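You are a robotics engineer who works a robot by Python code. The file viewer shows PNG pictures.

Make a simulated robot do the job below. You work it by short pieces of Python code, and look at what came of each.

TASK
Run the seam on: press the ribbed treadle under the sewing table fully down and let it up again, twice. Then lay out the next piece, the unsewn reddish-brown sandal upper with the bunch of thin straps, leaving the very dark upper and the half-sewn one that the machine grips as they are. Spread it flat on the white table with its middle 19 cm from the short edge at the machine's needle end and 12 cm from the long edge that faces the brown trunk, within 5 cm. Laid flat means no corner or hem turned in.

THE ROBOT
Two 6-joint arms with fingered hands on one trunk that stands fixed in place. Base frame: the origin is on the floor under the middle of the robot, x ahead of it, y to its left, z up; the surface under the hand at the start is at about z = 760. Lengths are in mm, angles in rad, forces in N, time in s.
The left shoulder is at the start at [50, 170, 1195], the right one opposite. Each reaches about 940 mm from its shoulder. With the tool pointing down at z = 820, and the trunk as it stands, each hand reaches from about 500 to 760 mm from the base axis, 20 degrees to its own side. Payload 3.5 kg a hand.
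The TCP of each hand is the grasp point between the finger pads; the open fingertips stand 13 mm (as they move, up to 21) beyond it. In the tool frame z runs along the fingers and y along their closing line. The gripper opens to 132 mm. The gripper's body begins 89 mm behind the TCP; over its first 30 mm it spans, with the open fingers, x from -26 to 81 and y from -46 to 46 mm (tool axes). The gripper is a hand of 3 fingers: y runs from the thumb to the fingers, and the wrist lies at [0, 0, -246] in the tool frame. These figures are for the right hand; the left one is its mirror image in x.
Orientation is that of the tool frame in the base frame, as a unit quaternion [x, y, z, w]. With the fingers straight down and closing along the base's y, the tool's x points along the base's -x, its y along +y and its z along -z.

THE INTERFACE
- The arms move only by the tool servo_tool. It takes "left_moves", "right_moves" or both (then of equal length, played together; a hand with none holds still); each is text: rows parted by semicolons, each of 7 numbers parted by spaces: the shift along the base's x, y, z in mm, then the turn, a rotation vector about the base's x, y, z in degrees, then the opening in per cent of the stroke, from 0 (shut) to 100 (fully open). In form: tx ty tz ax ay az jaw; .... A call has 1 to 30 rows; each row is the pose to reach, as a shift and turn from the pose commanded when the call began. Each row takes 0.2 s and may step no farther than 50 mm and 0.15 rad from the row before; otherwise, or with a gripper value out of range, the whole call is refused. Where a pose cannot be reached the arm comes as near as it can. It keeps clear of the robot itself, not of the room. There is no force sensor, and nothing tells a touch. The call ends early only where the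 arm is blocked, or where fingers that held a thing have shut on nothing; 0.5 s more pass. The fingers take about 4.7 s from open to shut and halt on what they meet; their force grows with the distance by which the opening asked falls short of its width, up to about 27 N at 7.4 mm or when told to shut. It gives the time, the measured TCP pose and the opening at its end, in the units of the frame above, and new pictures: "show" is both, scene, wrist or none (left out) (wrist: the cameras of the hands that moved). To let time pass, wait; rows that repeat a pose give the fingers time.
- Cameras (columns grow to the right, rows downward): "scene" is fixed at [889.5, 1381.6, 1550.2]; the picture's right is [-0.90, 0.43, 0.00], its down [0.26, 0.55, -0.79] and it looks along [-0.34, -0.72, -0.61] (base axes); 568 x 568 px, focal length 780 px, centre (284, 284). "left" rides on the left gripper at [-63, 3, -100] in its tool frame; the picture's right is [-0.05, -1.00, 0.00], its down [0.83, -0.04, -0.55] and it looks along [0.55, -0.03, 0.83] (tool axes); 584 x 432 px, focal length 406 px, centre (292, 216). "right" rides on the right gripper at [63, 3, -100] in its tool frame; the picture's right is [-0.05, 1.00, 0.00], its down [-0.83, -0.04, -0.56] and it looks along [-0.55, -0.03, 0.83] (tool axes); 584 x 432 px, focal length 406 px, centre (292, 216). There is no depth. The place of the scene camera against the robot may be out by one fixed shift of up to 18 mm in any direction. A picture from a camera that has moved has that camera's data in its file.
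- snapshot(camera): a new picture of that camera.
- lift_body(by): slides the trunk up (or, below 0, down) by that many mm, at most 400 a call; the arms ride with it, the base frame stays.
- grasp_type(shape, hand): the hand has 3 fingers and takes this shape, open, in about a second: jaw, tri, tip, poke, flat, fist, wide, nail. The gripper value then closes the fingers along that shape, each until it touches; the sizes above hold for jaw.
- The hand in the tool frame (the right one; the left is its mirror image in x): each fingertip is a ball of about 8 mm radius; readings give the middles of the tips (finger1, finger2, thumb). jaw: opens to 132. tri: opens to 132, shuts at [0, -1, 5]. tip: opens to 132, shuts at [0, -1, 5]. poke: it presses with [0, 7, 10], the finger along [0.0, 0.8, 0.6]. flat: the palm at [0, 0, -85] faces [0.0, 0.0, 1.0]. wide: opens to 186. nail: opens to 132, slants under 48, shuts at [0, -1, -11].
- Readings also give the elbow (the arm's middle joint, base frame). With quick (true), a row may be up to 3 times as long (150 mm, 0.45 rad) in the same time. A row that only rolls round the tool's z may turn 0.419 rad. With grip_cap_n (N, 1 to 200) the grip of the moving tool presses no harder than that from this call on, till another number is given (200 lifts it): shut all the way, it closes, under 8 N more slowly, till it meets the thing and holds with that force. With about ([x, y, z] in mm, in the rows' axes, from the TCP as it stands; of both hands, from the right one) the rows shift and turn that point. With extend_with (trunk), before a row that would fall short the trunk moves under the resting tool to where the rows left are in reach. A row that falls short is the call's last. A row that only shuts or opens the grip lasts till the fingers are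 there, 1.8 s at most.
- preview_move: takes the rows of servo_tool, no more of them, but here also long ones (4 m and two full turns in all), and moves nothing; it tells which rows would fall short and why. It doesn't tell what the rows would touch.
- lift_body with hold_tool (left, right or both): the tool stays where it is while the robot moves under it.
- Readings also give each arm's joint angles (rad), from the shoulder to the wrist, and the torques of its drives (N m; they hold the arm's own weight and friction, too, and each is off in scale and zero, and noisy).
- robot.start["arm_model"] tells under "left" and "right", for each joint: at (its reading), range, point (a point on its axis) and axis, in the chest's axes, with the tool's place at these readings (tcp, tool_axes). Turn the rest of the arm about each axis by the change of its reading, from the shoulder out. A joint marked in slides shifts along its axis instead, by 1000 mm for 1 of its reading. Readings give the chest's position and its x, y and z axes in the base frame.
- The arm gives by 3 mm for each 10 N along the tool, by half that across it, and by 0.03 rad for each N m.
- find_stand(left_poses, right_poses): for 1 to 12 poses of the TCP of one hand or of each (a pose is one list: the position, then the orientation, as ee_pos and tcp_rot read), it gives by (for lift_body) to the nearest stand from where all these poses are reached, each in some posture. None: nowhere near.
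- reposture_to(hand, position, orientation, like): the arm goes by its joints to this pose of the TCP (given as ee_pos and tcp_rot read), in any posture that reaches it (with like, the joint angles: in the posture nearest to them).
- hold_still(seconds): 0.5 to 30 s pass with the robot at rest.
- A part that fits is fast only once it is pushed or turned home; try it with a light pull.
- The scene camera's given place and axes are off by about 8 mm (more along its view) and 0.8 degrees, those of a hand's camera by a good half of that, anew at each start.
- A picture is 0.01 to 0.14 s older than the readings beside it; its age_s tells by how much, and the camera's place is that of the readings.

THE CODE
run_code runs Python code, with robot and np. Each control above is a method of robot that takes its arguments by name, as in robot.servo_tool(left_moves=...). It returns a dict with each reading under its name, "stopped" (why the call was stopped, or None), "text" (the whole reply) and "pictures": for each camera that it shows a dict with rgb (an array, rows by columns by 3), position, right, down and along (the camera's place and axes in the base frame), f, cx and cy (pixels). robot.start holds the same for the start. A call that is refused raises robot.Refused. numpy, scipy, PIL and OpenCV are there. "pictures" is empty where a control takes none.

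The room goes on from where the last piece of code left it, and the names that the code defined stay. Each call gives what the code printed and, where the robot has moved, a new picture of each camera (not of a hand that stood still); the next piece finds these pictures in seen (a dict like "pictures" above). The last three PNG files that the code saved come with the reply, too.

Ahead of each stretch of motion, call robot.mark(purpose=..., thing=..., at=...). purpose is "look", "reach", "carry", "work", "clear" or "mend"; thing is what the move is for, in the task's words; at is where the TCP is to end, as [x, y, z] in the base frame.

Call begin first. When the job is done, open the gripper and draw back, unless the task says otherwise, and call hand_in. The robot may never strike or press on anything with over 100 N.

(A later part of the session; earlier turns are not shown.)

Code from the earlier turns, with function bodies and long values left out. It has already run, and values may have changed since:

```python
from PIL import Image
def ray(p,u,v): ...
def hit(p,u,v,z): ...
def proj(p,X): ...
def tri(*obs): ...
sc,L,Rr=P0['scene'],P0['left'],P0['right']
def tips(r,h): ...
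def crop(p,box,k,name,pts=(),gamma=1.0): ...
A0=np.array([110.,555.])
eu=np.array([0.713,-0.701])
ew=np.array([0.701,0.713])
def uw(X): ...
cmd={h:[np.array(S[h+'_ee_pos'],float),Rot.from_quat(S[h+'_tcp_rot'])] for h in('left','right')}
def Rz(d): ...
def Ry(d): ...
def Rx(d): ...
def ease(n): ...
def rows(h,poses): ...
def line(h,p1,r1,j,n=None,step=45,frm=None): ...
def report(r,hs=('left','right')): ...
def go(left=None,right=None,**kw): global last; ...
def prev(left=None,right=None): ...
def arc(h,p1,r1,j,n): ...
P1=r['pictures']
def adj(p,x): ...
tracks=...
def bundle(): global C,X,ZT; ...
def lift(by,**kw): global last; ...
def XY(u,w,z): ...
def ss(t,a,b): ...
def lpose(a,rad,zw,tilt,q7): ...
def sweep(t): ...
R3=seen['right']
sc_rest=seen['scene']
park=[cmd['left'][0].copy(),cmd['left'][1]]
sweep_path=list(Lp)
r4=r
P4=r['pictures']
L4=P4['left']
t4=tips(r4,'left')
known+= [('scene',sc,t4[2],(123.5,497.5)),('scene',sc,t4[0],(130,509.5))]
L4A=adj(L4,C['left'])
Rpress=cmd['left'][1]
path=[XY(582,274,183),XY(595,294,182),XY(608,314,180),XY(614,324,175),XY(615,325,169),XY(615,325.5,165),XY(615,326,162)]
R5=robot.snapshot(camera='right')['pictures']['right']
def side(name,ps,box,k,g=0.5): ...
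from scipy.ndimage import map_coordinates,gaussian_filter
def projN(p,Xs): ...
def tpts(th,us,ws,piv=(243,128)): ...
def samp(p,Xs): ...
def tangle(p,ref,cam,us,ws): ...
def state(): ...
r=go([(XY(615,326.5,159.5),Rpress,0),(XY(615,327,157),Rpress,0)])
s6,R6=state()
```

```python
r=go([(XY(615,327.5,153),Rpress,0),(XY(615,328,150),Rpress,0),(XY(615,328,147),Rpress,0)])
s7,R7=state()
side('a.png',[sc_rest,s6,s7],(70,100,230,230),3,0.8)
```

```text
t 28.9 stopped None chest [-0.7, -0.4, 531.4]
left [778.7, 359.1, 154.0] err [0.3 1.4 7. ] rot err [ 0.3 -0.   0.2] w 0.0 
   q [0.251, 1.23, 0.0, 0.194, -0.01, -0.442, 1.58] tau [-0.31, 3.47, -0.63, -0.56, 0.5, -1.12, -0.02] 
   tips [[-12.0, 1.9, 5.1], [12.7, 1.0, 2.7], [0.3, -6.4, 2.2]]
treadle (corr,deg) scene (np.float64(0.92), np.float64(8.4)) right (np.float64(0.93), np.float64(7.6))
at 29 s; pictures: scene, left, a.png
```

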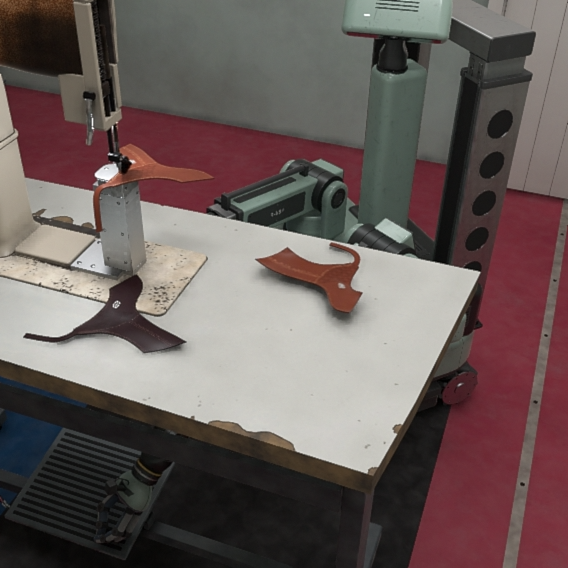

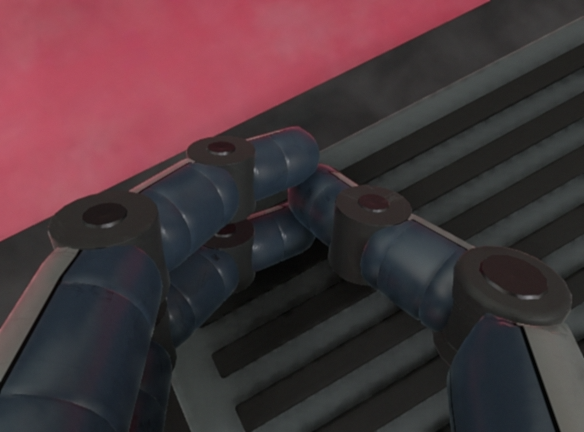

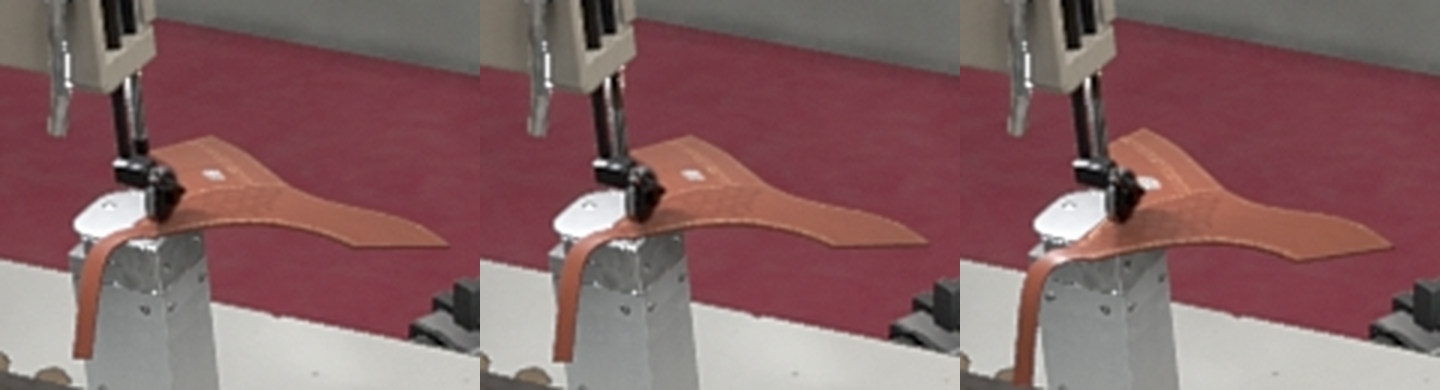

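```python
z=147;zm=last['left_ee_pos'][2];log=[]
for d in (11,7,7):
    r=go([(XY(615,327.5,z-d),Rpress,0)],show='scene');z-=d;log.append(r)
    adv=zm-r['left_ee_pos'][2];zm=r['left_ee_pos'][2]
    if r['stopped'] or adv<0.6*d or zm-z>14: break
zfull=z
if r['stopped']: cmd['left'][0]=np.array(r['left_ee_pos'],float)
r=go([(XY(615,326,165),Rpress,0),(XY(615,325,178),Rpress,0)],show='scene')
for q in log+[r]: print(q['clock'],q['left_ee_pos'],tangle(q['pictures']['scene'],sc_rest,'scene',np.arange(740,848,2.),np.arange(100,346,2.)))
s8,R8=state()
side('a.png',[sc_rest,log[0]['pictures']['scene'],s8],(60,100,230,260),3,0.8)
```

```text
t 33.7 stopped None chest [-0.8, -0.4, 531.5]
left [780.0, 359.0, 144.7] err [1.9 1.6 8.7] rot err [ 0.4 -0.4  0.2] w 0.0 
   q [0.251, 1.216, 0.0, 0.197, -0.012, -0.424, 1.581] tau [-1.4, 0.47, -0.44, -0.7, 0.56, -2.08, 0.13] 
   tips [[-12.2, 2.3, 4.0], [12.7, 1.0, 2.7], [-0.8, -6.8, 2.4]]
t 34.4 stopped None chest [-1.0, -0.2, 531.1]
left [779.7, 361.1, 144.3] err [ 1.6  3.7 15.3] rot err [ 0.5 -0.7  0.2] w 0.0 
   q [0.253, 1.211, 0.0, 0.197, -0.012, -0.412, 1.58] tau [-1.96, -6.94, -0.63, 3.15, 0.93, -4.37, -0.02] 
   tips [[-12.2, 2.3, 4.0], [11.9, 0.0, 0.7], [-0.8, -6.8, 2.4]]
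t 35.6 stopped None chest [0.7, -1.2, 530.9]
left [775.5, 353.1, 176.7] err [-0.8 -2.5 -1.3] rot err [ 0.2 -0.   0.1] w 0.0 
   q [0.244, 1.269, 0.0, 0.182, -0.017, -0.483, 1.59] tau [1.31, 10.86, -0.53, -10.08, 0.16, 0.43, -0.06] 
   tips [[-12.2, 2.3, 4.0], [11.8, 3.3, 3.8], [-0.8, -6.8, 2.4]]
33.7 [780.0, 359.0, 144.7] (np.float64(0.81), np.float64(12.6))
34.4 [779.7, 361.1, 144.3] (np.float64(0.78), np.float64(13.7))
35.6 [775.5, 353.1, 176.7] (np.float64(1.0), np.float64(0.0))
treadle (corr,deg) scene (np.float64(1.0), np.float64(0.0)) right (np.float64(0.96), np.float64(-1.3))
at 36 s; pictures: scene, left, a.png
```

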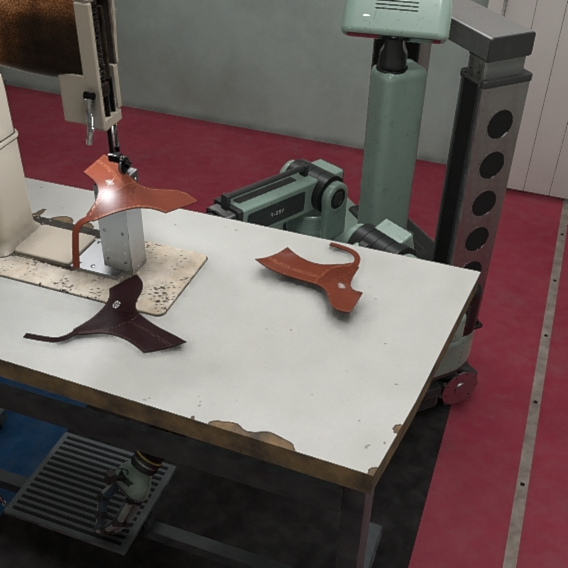

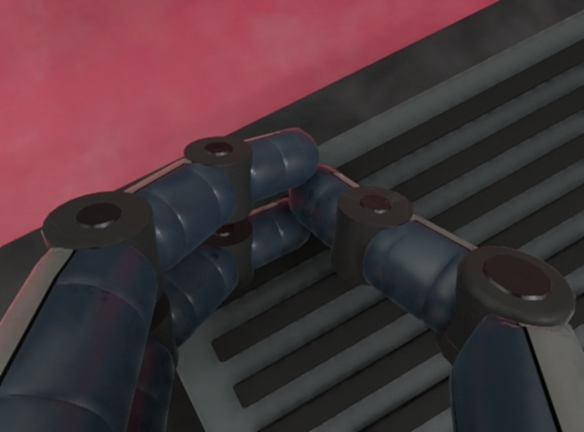

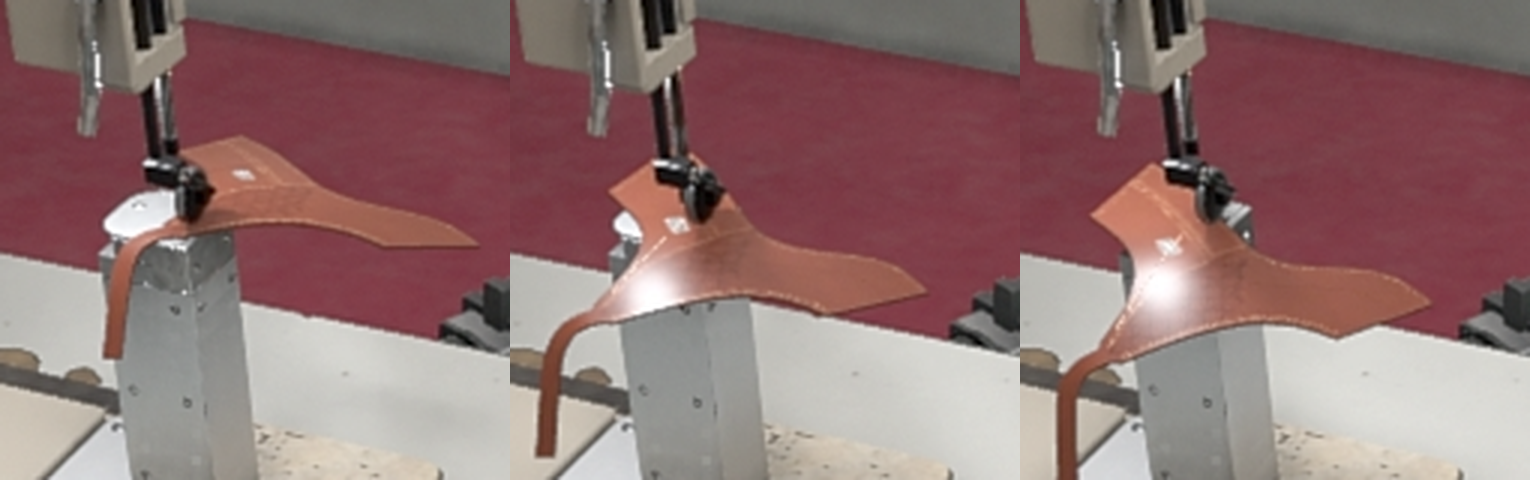

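```python
q=robot.snapshot(camera='scene');s9=q['pictures']['scene'];print(q.get('clock'))
def avg(cam,n=6):
    ps=[robot.snapshot(camera=cam)['pictures'][cam] for i in range(n)]
    p=dict(ps[-1]);p['rgb']=np.mean([x['rgb'] for x in ps],0).astype('uint8');return p
s9=avg('scene')
crop(s9,(55,120,215,280),7,'a.png',(),0.8)
crop(sc_rest,(65,120,225,280),7,'b.png',(),0.8)
side('c.png',[log[0]['pictures']['scene'],log[1]['pictures']['scene'],s8,s9],(70,130,160,230),4,0.8)
```

```text
None
at 36 s; pictures: a.png, b.png, c.png
```

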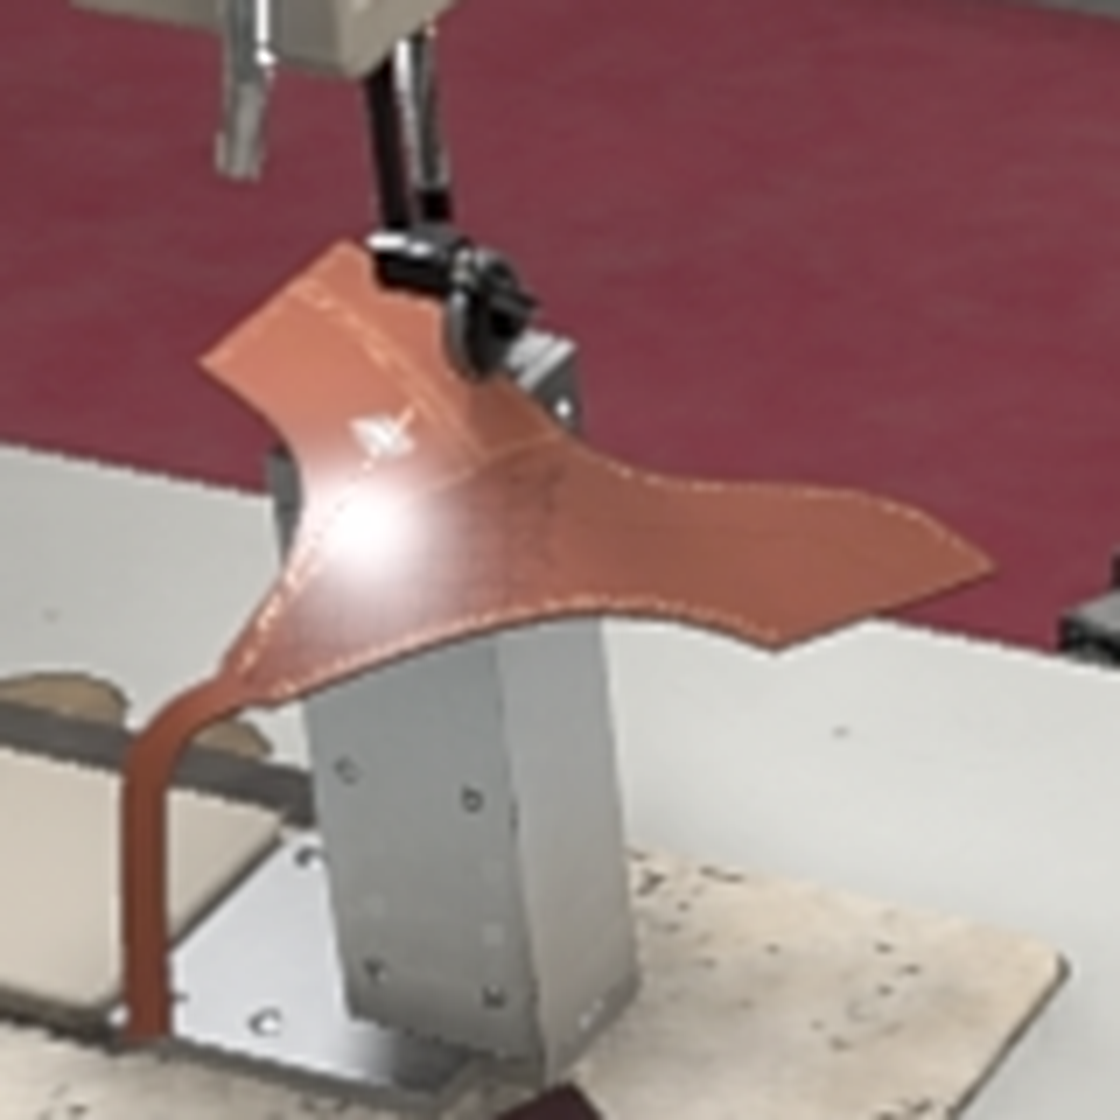

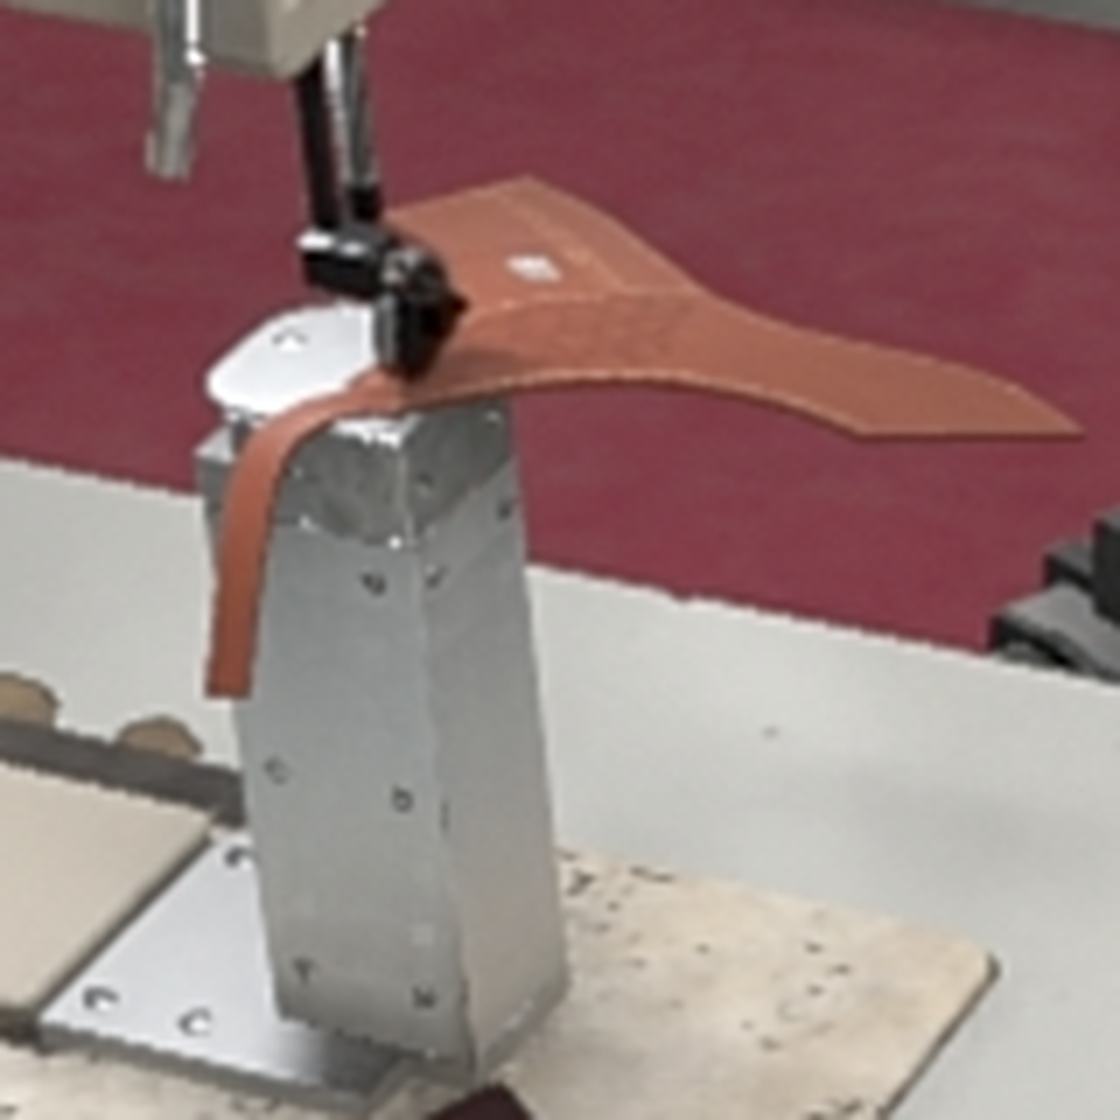

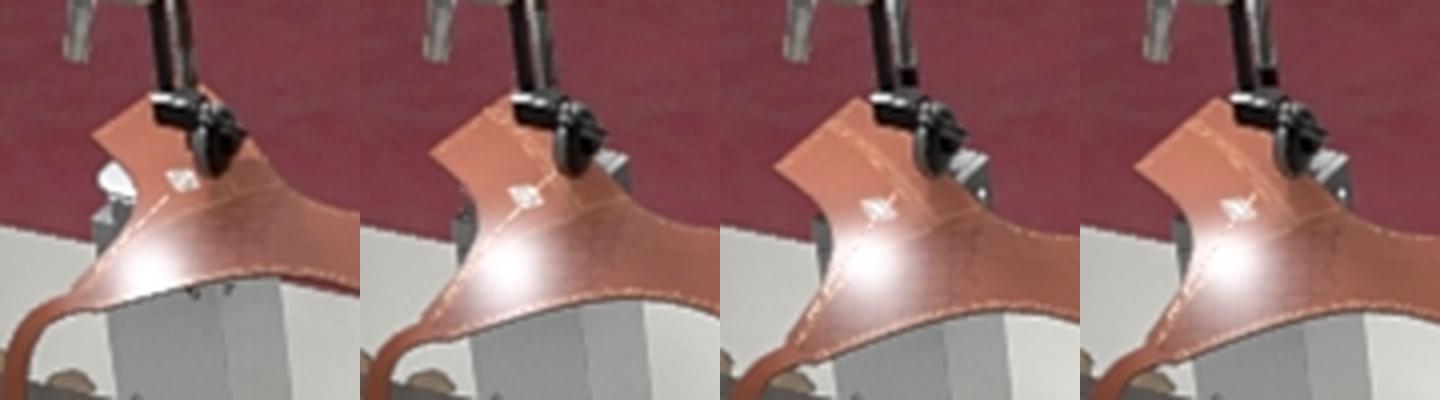

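```python
def sim(zs,model,z0=178,dt=0.002):
    t=np.arange(0,2,dt);kn=np.arange(len(zs)+1)*0.2;zz=[z0]+list(zs)
    kind,par,zoh=model
    a=np.interp((np.floor(t/0.1)+1)*0.1 if zoh else t,kn,zz)
    y=np.zeros_like(t);x=z0;v=0
    if kind=='ma':
        n=int(par/dt);y=np.convolve(np.r_[np.full(n-1,z0),a],np.ones(n)/n,'valid')
    else:
        for i in range(len(t)):
            if kind==1: x+=(a[i]-x)*dt/par
            else: v+=(par*par*(a[i]-x)-2*par*v)*dt;x+=v*dt
            y[i]=x
    fr=np.clip((160-y)/(160-135),0,1)
    return round(y.min()),round((y<135.5).sum()*dt,2),round(fr.sum()*dt,2)
models=[(1,0.05,0),(1,0.1,0),(1,0.2,1),(1,0.15,0),(1,0.25,0),(2,13,0),(2,10,1),(2,8,0),('ma',0.4,1)]
for zs in ([122,122,200],[119,119,200],[112,130,200],[110,135,200],[128,120,200],[135,112,200],[168,122,122,200],[168,112,132,200],[168,115,127,200],[168,100,200],[130,130,178]):
    print(zs,[tuple(float(x) for x in sim(zs,m)) for m in models])
```

```text
[122, 122, 200] [(122.0, 0.27, 0.35), (125.0, 0.23, 0.34), (132.0, 0.09, 0.29), (130.0, 0.17, 0.32), (138.0, 0.0, 0.24), (127.0, 0.21, 0.33), (130.0, 0.16, 0.32), (135.0, 0.06, 0.28), (129.0, 0.17, 0.31)]
[119, 119, 200] [(119.0, 0.29, 0.36), (122.0, 0.26, 0.36), (129.0, 0.14, 0.31), (127.0, 0.21, 0.34), (136.0, 0.0, 0.27), (124.0, 0.24, 0.35), (127.0, 0.2, 0.33), (133.0, 0.13, 0.31), (126.0, 0.19, 0.33)]
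[112, 130, 200] [(119.0, 0.28, 0.35), (125.0, 0.25, 0.35), (133.0, 0.12, 0.31), (130.0, 0.2, 0.33), (138.0, 0.0, 0.26), (126.0, 0.23, 0.34), (129.0, 0.19, 0.33), (134.0, 0.09, 0.3), (127.0, 0.19, 0.33)]
[110, 135, 200] [(118.0, 0.26, 0.35), (125.0, 0.24, 0.34), (135.0, 0.11, 0.3), (131.0, 0.19, 0.33), (139.0, 0.0, 0.24), (127.0, 0.22, 0.34), (131.0, 0.18, 0.32), (135.0, 0.05, 0.29), (128.0, 0.18, 0.32)]
[128, 120, 200] [(122.0, 0.25, 0.34), (126.0, 0.2, 0.32), (133.0, 0.06, 0.26), (131.0, 0.14, 0.3), (139.0, 0.0, 0.21), (128.0, 0.18, 0.31), (131.0, 0.13, 0.29), (136.0, 0.0, 0.25), (131.0, 0.14, 0.29)]
[135, 112, 200] [(117.0, 0.24, 0.33), (123.0, 0.2, 0.31), (131.0, 0.08, 0.26), (129.0, 0.15, 0.29), (138.0, 0.0, 0.21), (126.0, 0.18, 0.31), (130.0, 0.15, 0.29), (135.0, 0.04, 0.25), (132.0, 0.15, 0.29)]
[168, 122, 122, 200] [(122.0, 0.28, 0.37), (125.0, 0.25, 0.36), (131.0, 0.12, 0.31), (129.0, 0.19, 0.34), (136.0, 0.0, 0.27), (126.0, 0.23, 0.36), (129.0, 0.19, 0.34), (134.0, 0.11, 0.31), (128.0, 0.19, 0.34)]
[168, 112, 132, 200] [(118.0, 0.28, 0.37), (124.0, 0.26, 0.36), (133.0, 0.15, 0.33), (129.0, 0.22, 0.35), (137.0, 0.0, 0.28), (126.0, 0.25, 0.36), (129.0, 0.21, 0.35), (133.0, 0.12, 0.32), (127.0, 0.21, 0.36)]
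[168, 115, 127, 200] [(120.0, 0.29, 0.38), (124.0, 0.27, 0.37), (131.0, 0.15, 0.33), (128.0, 0.22, 0.35), (136.0, 0.0, 0.29), (126.0, 0.25, 0.37), (128.0, 0.21, 0.35), (133.0, 0.14, 0.33), (126.0, 0.21, 0.36)]
[168, 100, 200] [(113.0, 0.17, 0.24), (123.0, 0.15, 0.23), (135.0, 0.01, 0.17), (131.0, 0.1, 0.21), (142.0, 0.0, 0.13), (129.0, 0.13, 0.22), (134.0, 0.08, 0.2), (140.0, 0.0, 0.16), (138.0, 0.0, 0.2)]
[130, 130, 178] [(130.0, 0.22, 0.34), (133.0, 0.13, 0.32), (139.0, 0.0, 0.24), (136.0, 0.0, 0.28), (143.0, 0.0, 0.19), (134.0, 0.09, 0.31), (136.0, 0.0, 0.28), (140.0, 0.0, 0.23), (136.0, 0.0, 0.29)]
at 36 s; pictures: none, as the robot has not moved
```

```python
robot.mark(purpose='work',thing='ribbed treadle',at=[float(x) for x in XY(613,322,200)])
r=go([(XY(615,326.5,120),Rpress,0),(XY(615,326.5,120),Rpress,0),(XY(613,322,200),Rpress,0)],quick=True,show='scene')
s10=avg('scene')
print(tangle(s10,sc_rest,'scene',np.arange(740,848,2.),np.arange(100,346,2.)))
side('a.png',[s9,r['pictures']['scene'],s10],(65,130,160,230),5,0.8)
```

```text
t 37.6 stopped None chest [0.7, -1.2, 530.8]
left [768.2, 351.8, 201.8] err [-4.6 -3.1  1.8] rot err [0.1 0.2 0.2] w 0.0 
   q [0.248, 1.304, 0.0, 0.168, -0.012, -0.52, 1.585] tau [1.1, 10.57, -0.55, -9.38, 0.13, 0.43, -0.03] 
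   tips [[-11.7, 1.9, 5.3], [12.4, 2.8, 4.5], [0.0, -7.2, 3.6]]
(np.float64(1.0), np.float64(0.0))
at 38 s; pictures: scene, left, a.png
```

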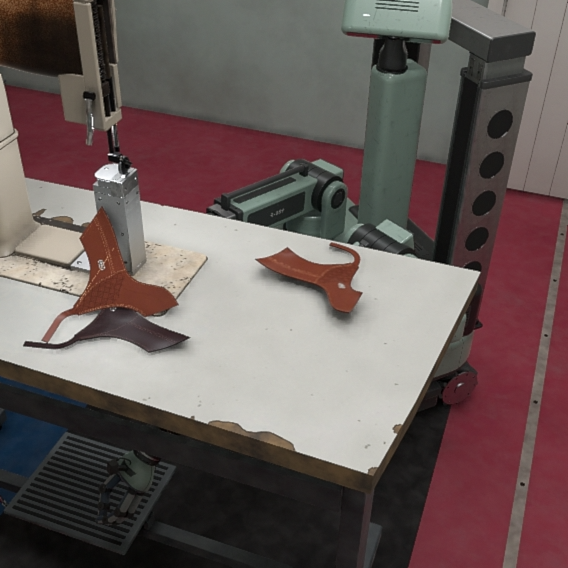

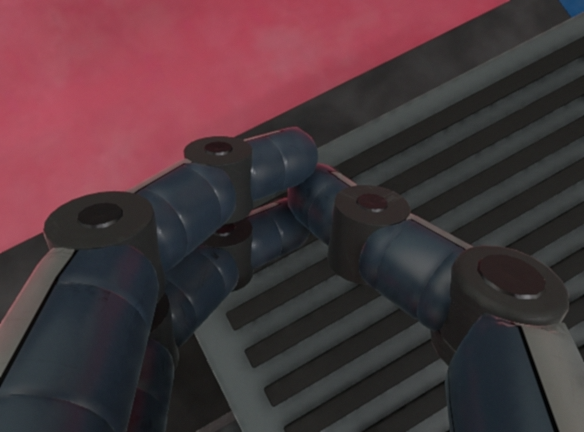

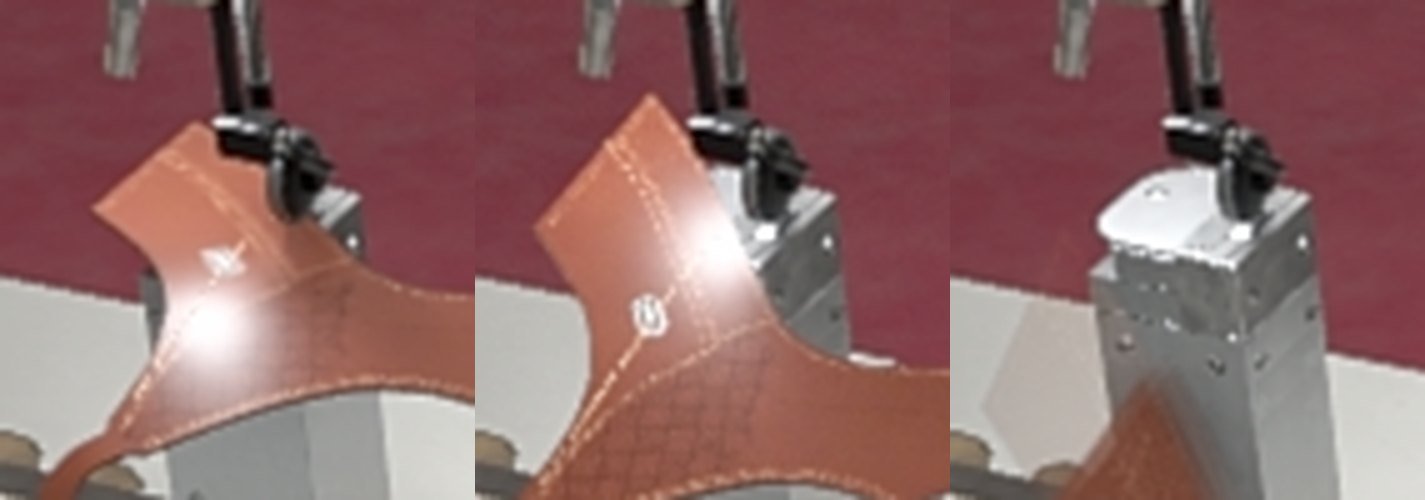

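```python
print(r['text'])
import time; time.sleep(2)
s11=avg('scene',8)
crop(s11,(10,140,230,370),5,'a.png',(),0.8)
crop(sc_rest,(10,140,230,370),5,'b.png',(),0.8)
crop(s11,(85,135,150,200),16,'c.png',(),0.7)
```

```text
clock: 37.6
left_ee_pos: [768.2, 351.8, 201.8]
left_tcp_rot: [-0.118, 0.917, 0.05, 0.378]
left_width: 0.0
left_shape: jaw
left_fingertips: [[-11.7, 1.9, 5.3], [12.4, 2.8, 4.5], [0.0, -7.2, 3.6]]
left_joint angles: [0.248, 1.304, 0.0, 0.168, -0.012, -0.52, 1.585]
left_joint torques: [1.1, 10.57, -0.55, -9.38, 0.13, 0.43, -0.03]
left_elbow: [506.1, 285.9, 400.0]
right_ee_pos: [454.0, -20.7, 315.0]
right_tcp_rot: [-0.191, 0.982, 0.001, 0.0]
right_width: 0.0
right_shape: jaw
right_fingertips: [[12.2, 3.0, 4.7], [-11.6, 1.1, 3.9], [0.4, -5.8, 2.2]]
right_joint angles: [-0.353, 1.642, 0.0, 0.01, 0.003, -1.641, -1.602]
right_joint torques: [-0.24, 9.38, 0.03, 1.96, 0.01, -0.05, 0.01]
right_elbow: [359.5, -56.4, 553.1]
left joints allow a turn about the tool's z of: [4.538, -1.396]
trunk travel left (down, up): [-12.0, 698.0]
chest position: [0.7, -1.2, 530.8]
chest axes: [[1.0, -0.0001, 0.0], [0.0001, 1.0, -0.0002], [0.0, 0.0002, 1.0]]
at 39 s; pictures: a.png, b.png, c.png
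```

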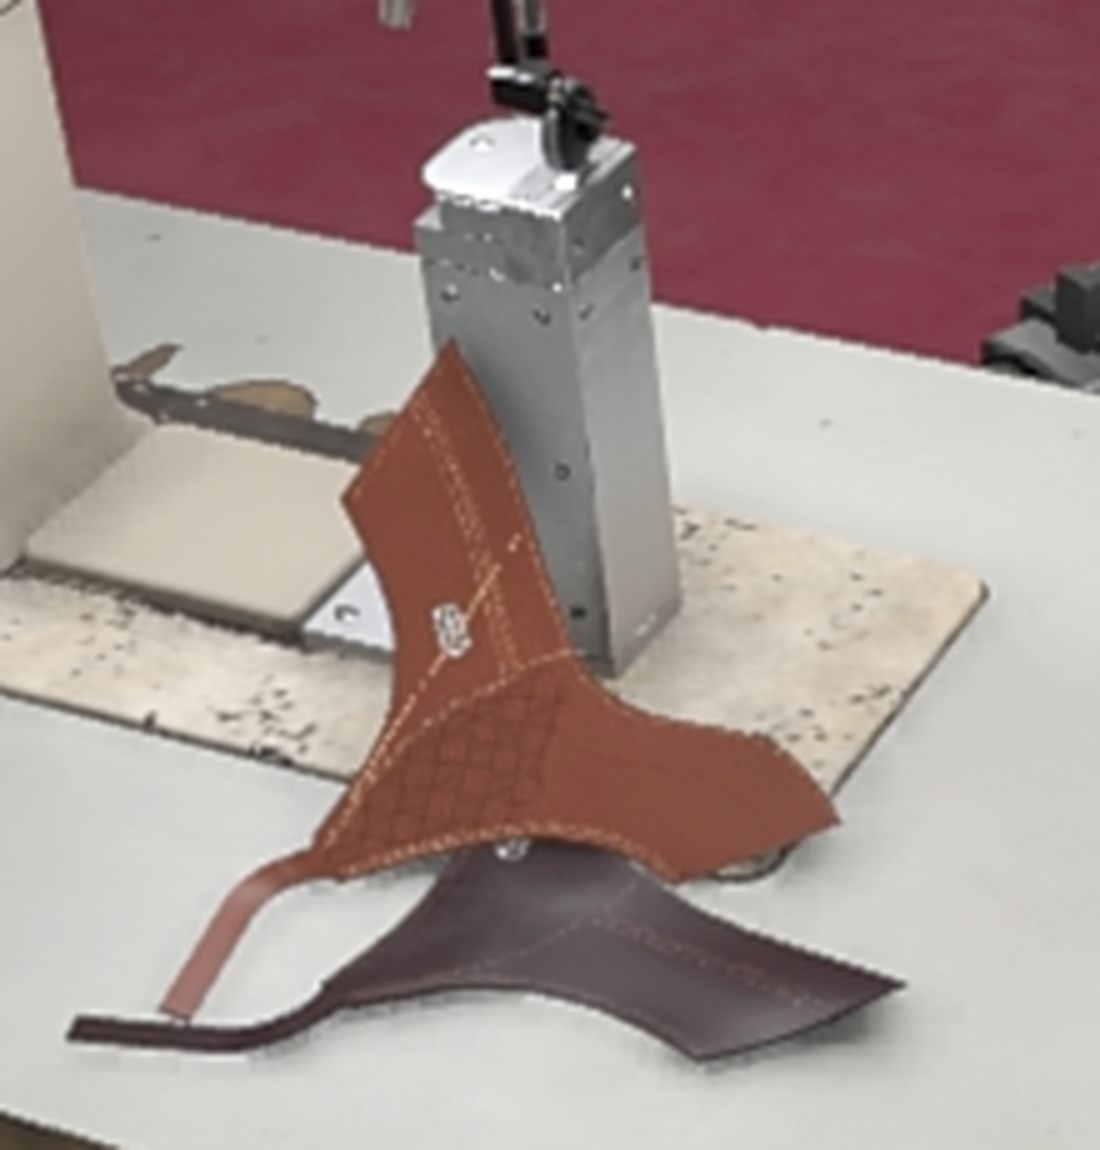

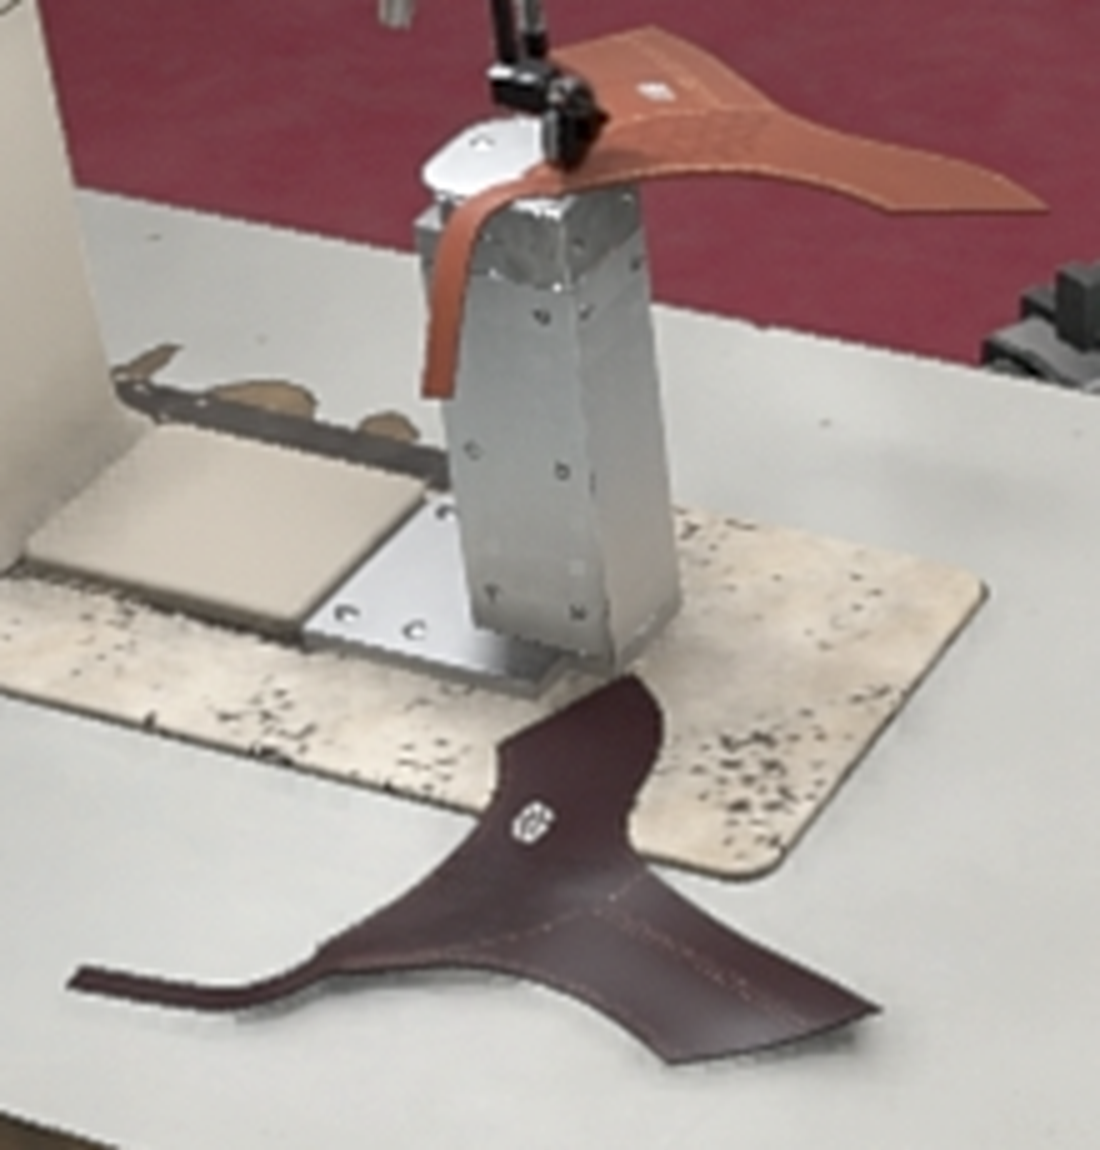

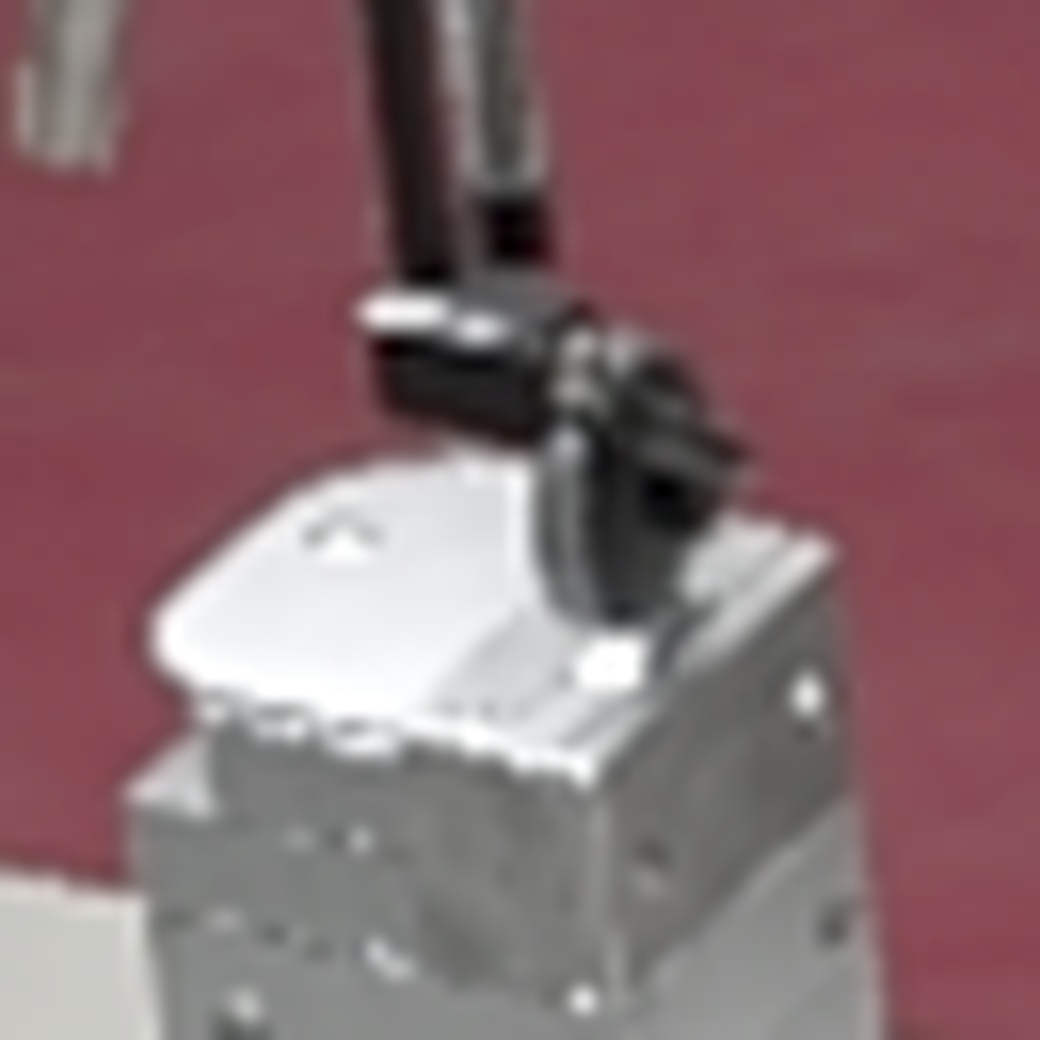

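```python
Lp=[(XY(604,306,200),Rpress,0),(XY(586,277,196),Rpress,0)]
back=sweep_path[:26][::-1]
for i,(p,R,j) in enumerate(back):
    Lp.append((p+[0,0,max(0,5-i)],R,0 if i<18 else 75))
Lp.append((park[0],park[1],75))
robot.mark(purpose='clear',thing='ribbed treadle',at=[float(x) for x in park[0]])
r=go(Lp)
if not r['stopped'] and np.linalg.norm(np.array(r['left_ee_pos'])-park[0])<8:
    robot.mark(purpose='clear',thing='ribbed treadle',at=[-49,598,945])
    lift(400);lift(200)
```

```text
t 45.1 stopped None chest [0.6, -1.0, 531.0]
left [-49.2, 597.0, 345.4] err [-0.2 -1.7  0.2] rot err [-0.3 -0.  -0.2] w 96.1 
   q [1.799, 1.705, 0.0, 0.023, -0.002, -1.71, 0.03] tau [0.99, 8.19, -0.49, 3.88, -0.03, -0.19, -0.01] 
   tips [[-11.7, 56.9, 6.0], [12.3, 57.7, 4.8], [-0.7, -58.7, 3.9]]
t 50.8 stopped None chest [-0.3, 0.8, 928.0]
left [-49.8, 598.5, 743.8] err [-0.8 -0.2  1.6] rot err [-0.4  0.1 -0.2] w 96.1 
   q [1.798, 1.712, 0.0, 0.023, -0.003, -1.716, 0.031] tau [0.66, 7.78, -0.64, 3.53, 0.06, -0.15, 0.02] 
   tips [[-11.7, 56.9, 6.0], [12.3, 57.7, 4.8], [-0.7, -58.7, 3.9]]
right [452.9, -21.3, 713.6] err [ 0.9 -1.3 -3.6] rot err [0.1 0.  0. ] w 0.0 
   q [-0.353, 1.648, 0.0, 0.01, 0.002, -1.646, -1.602] tau [-0.45, 9.59, 0.09, 1.91, 0.03, -0.11, 0.05] 
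   tips [[12.2, 3.0, 4.7], [-11.6, 1.1, 3.9], [0.4, -5.8, 2.2]]
t 54.1 stopped None chest [-0.3, 0.6, 1125.6]
left [-49.9, 597.4, 943.6] err [-0.9 -1.3  3.8] rot err [-0.5  0.1 -0.2] w 96.1 
   q [1.799, 1.716, 0.0, 0.024, -0.003, -1.719, 0.03] tau [0.51, 7.99, -0.71, 3.69, 0.08, -0.17, 0.07] 
   tips [[-11.7, 56.9, 6.0], [12.3, 57.7, 4.8], [-0.7, -58.7, 3.9]]
right [453.0, -21.0, 914.4] err [ 1.  -1.  -0.4] rot err [0.1 0.  0. ] w 0.0 
   q [-0.353, 1.653, 0.0, 0.01, 0.003, -1.649, -1.602] tau [-0.12, 10.18, 0.14, 2.75, 0.02, -0.21, 0.05] 
   tips [[12.2, 3.0, 4.7], [-11.6, 1.1, 3.9], [0.4, -5.8, 2.2]]
at 54 s; pictures: scene, right, left
```

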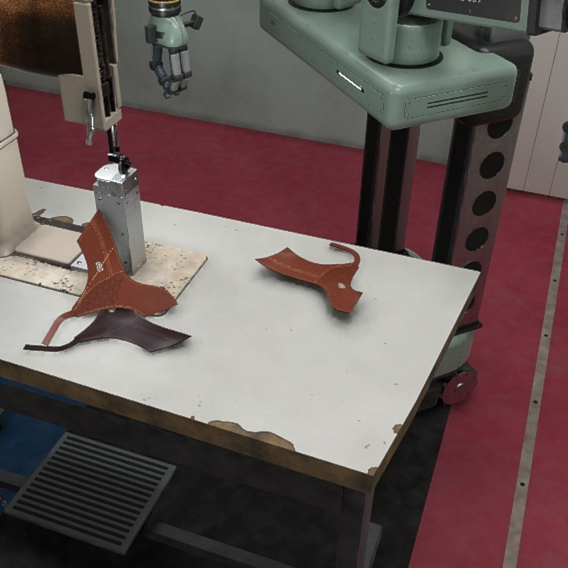

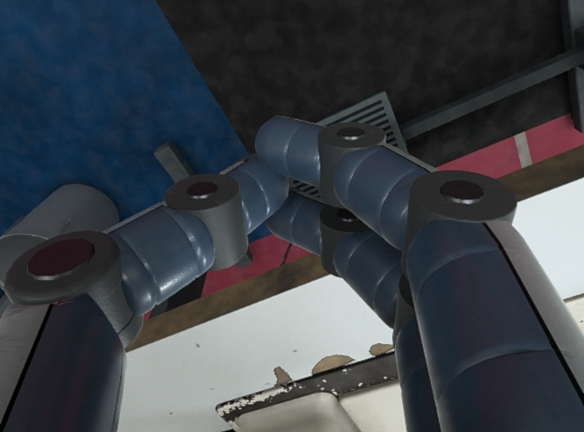

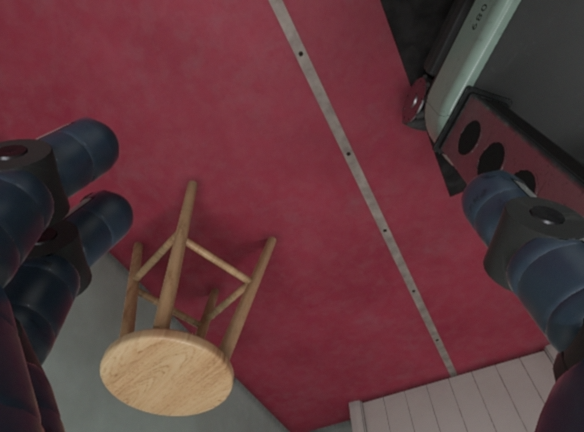

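```python
s12=avg('scene',8)
rest_avg=dict(sc);rest_avg['rgb']=np.mean([p['rgb'] for p in (sc,sc_rest,P1['scene'],P4['scene'])],0).astype('uint8')
side('a.png',[rest_avg,s9,s12],(100,140,140,190),13,0.6)
for p in (rest_avg,s9,s12):
    print(p['rgb'][150:165,108:113,1].mean(1).round())
scA=adj(sc,C['scene'])
def uwz(X): return np.array([*uw(X),X[2]])
for z in (764,770): print('post base',uwz(hit(scA,133,274.5,z)),uwz(hit(scA,146,263,z)),'plate',uwz(hit(scA,209,256,z)),uwz(hit(scA,163,317,z)))
for z in (920,930,940,950): print('post top',uwz(hit(scA,122.3,183.3,z)),uwz(hit(scA,137,169,z)),uwz(hit(scA,95,177,z)),'roller',uwz(hit(scA,124,173,z)))
crop(s12,(10,190,210,370),6,'b.png',(),0.8)
crop(rest_avg,(85,130,230,230),9,'c.png',(),0.8)
```

```text
[ 21.  19.  35. 124. 211. 103.   8.  10.  12.  12.  16.  37.  49.  76.
 163.]
[ 22.  20.  26. 117. 223. 110.  13.  13.  15.  16.  20.  58. 107. 104.
 100.]
[ 22.  20.  25. 117. 223. 111.  12.  11.  14.  15.  15.  33.  50.  80.
 172.]
post base [538.9 217.7 764. ] [534.1 180.7 764. ] plate [443.3 123.5 764. ] [442.9 299.6 764. ]
post base [534.5 224.7 770. ] [529.8 188.  770. ] plate [439.6 131.2 770. ] [439.2 306.  770. ]
post top [554.5 192.2 920. ] [555.1 142.8 920. ] [604.2 190.3 920. ] roller [568.1 162.1 920. ]
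post top [545.  207.3 930. ] [545.6 158.7 930. ] [593.9 205.5 930. ] roller [558.4 177.7 930. ]
post top [535.5 222.4 940. ] [536.1 174.5 940. ] [583.7 220.6 940. ] roller [548.6 193.2 940. ]
post top [526.1 237.5 950. ] [526.6 190.4 950. ] [573.4 235.7 950. ] roller [538.9 208.8 950. ]
at 54 s; pictures: a.png, b.png, c.png
```

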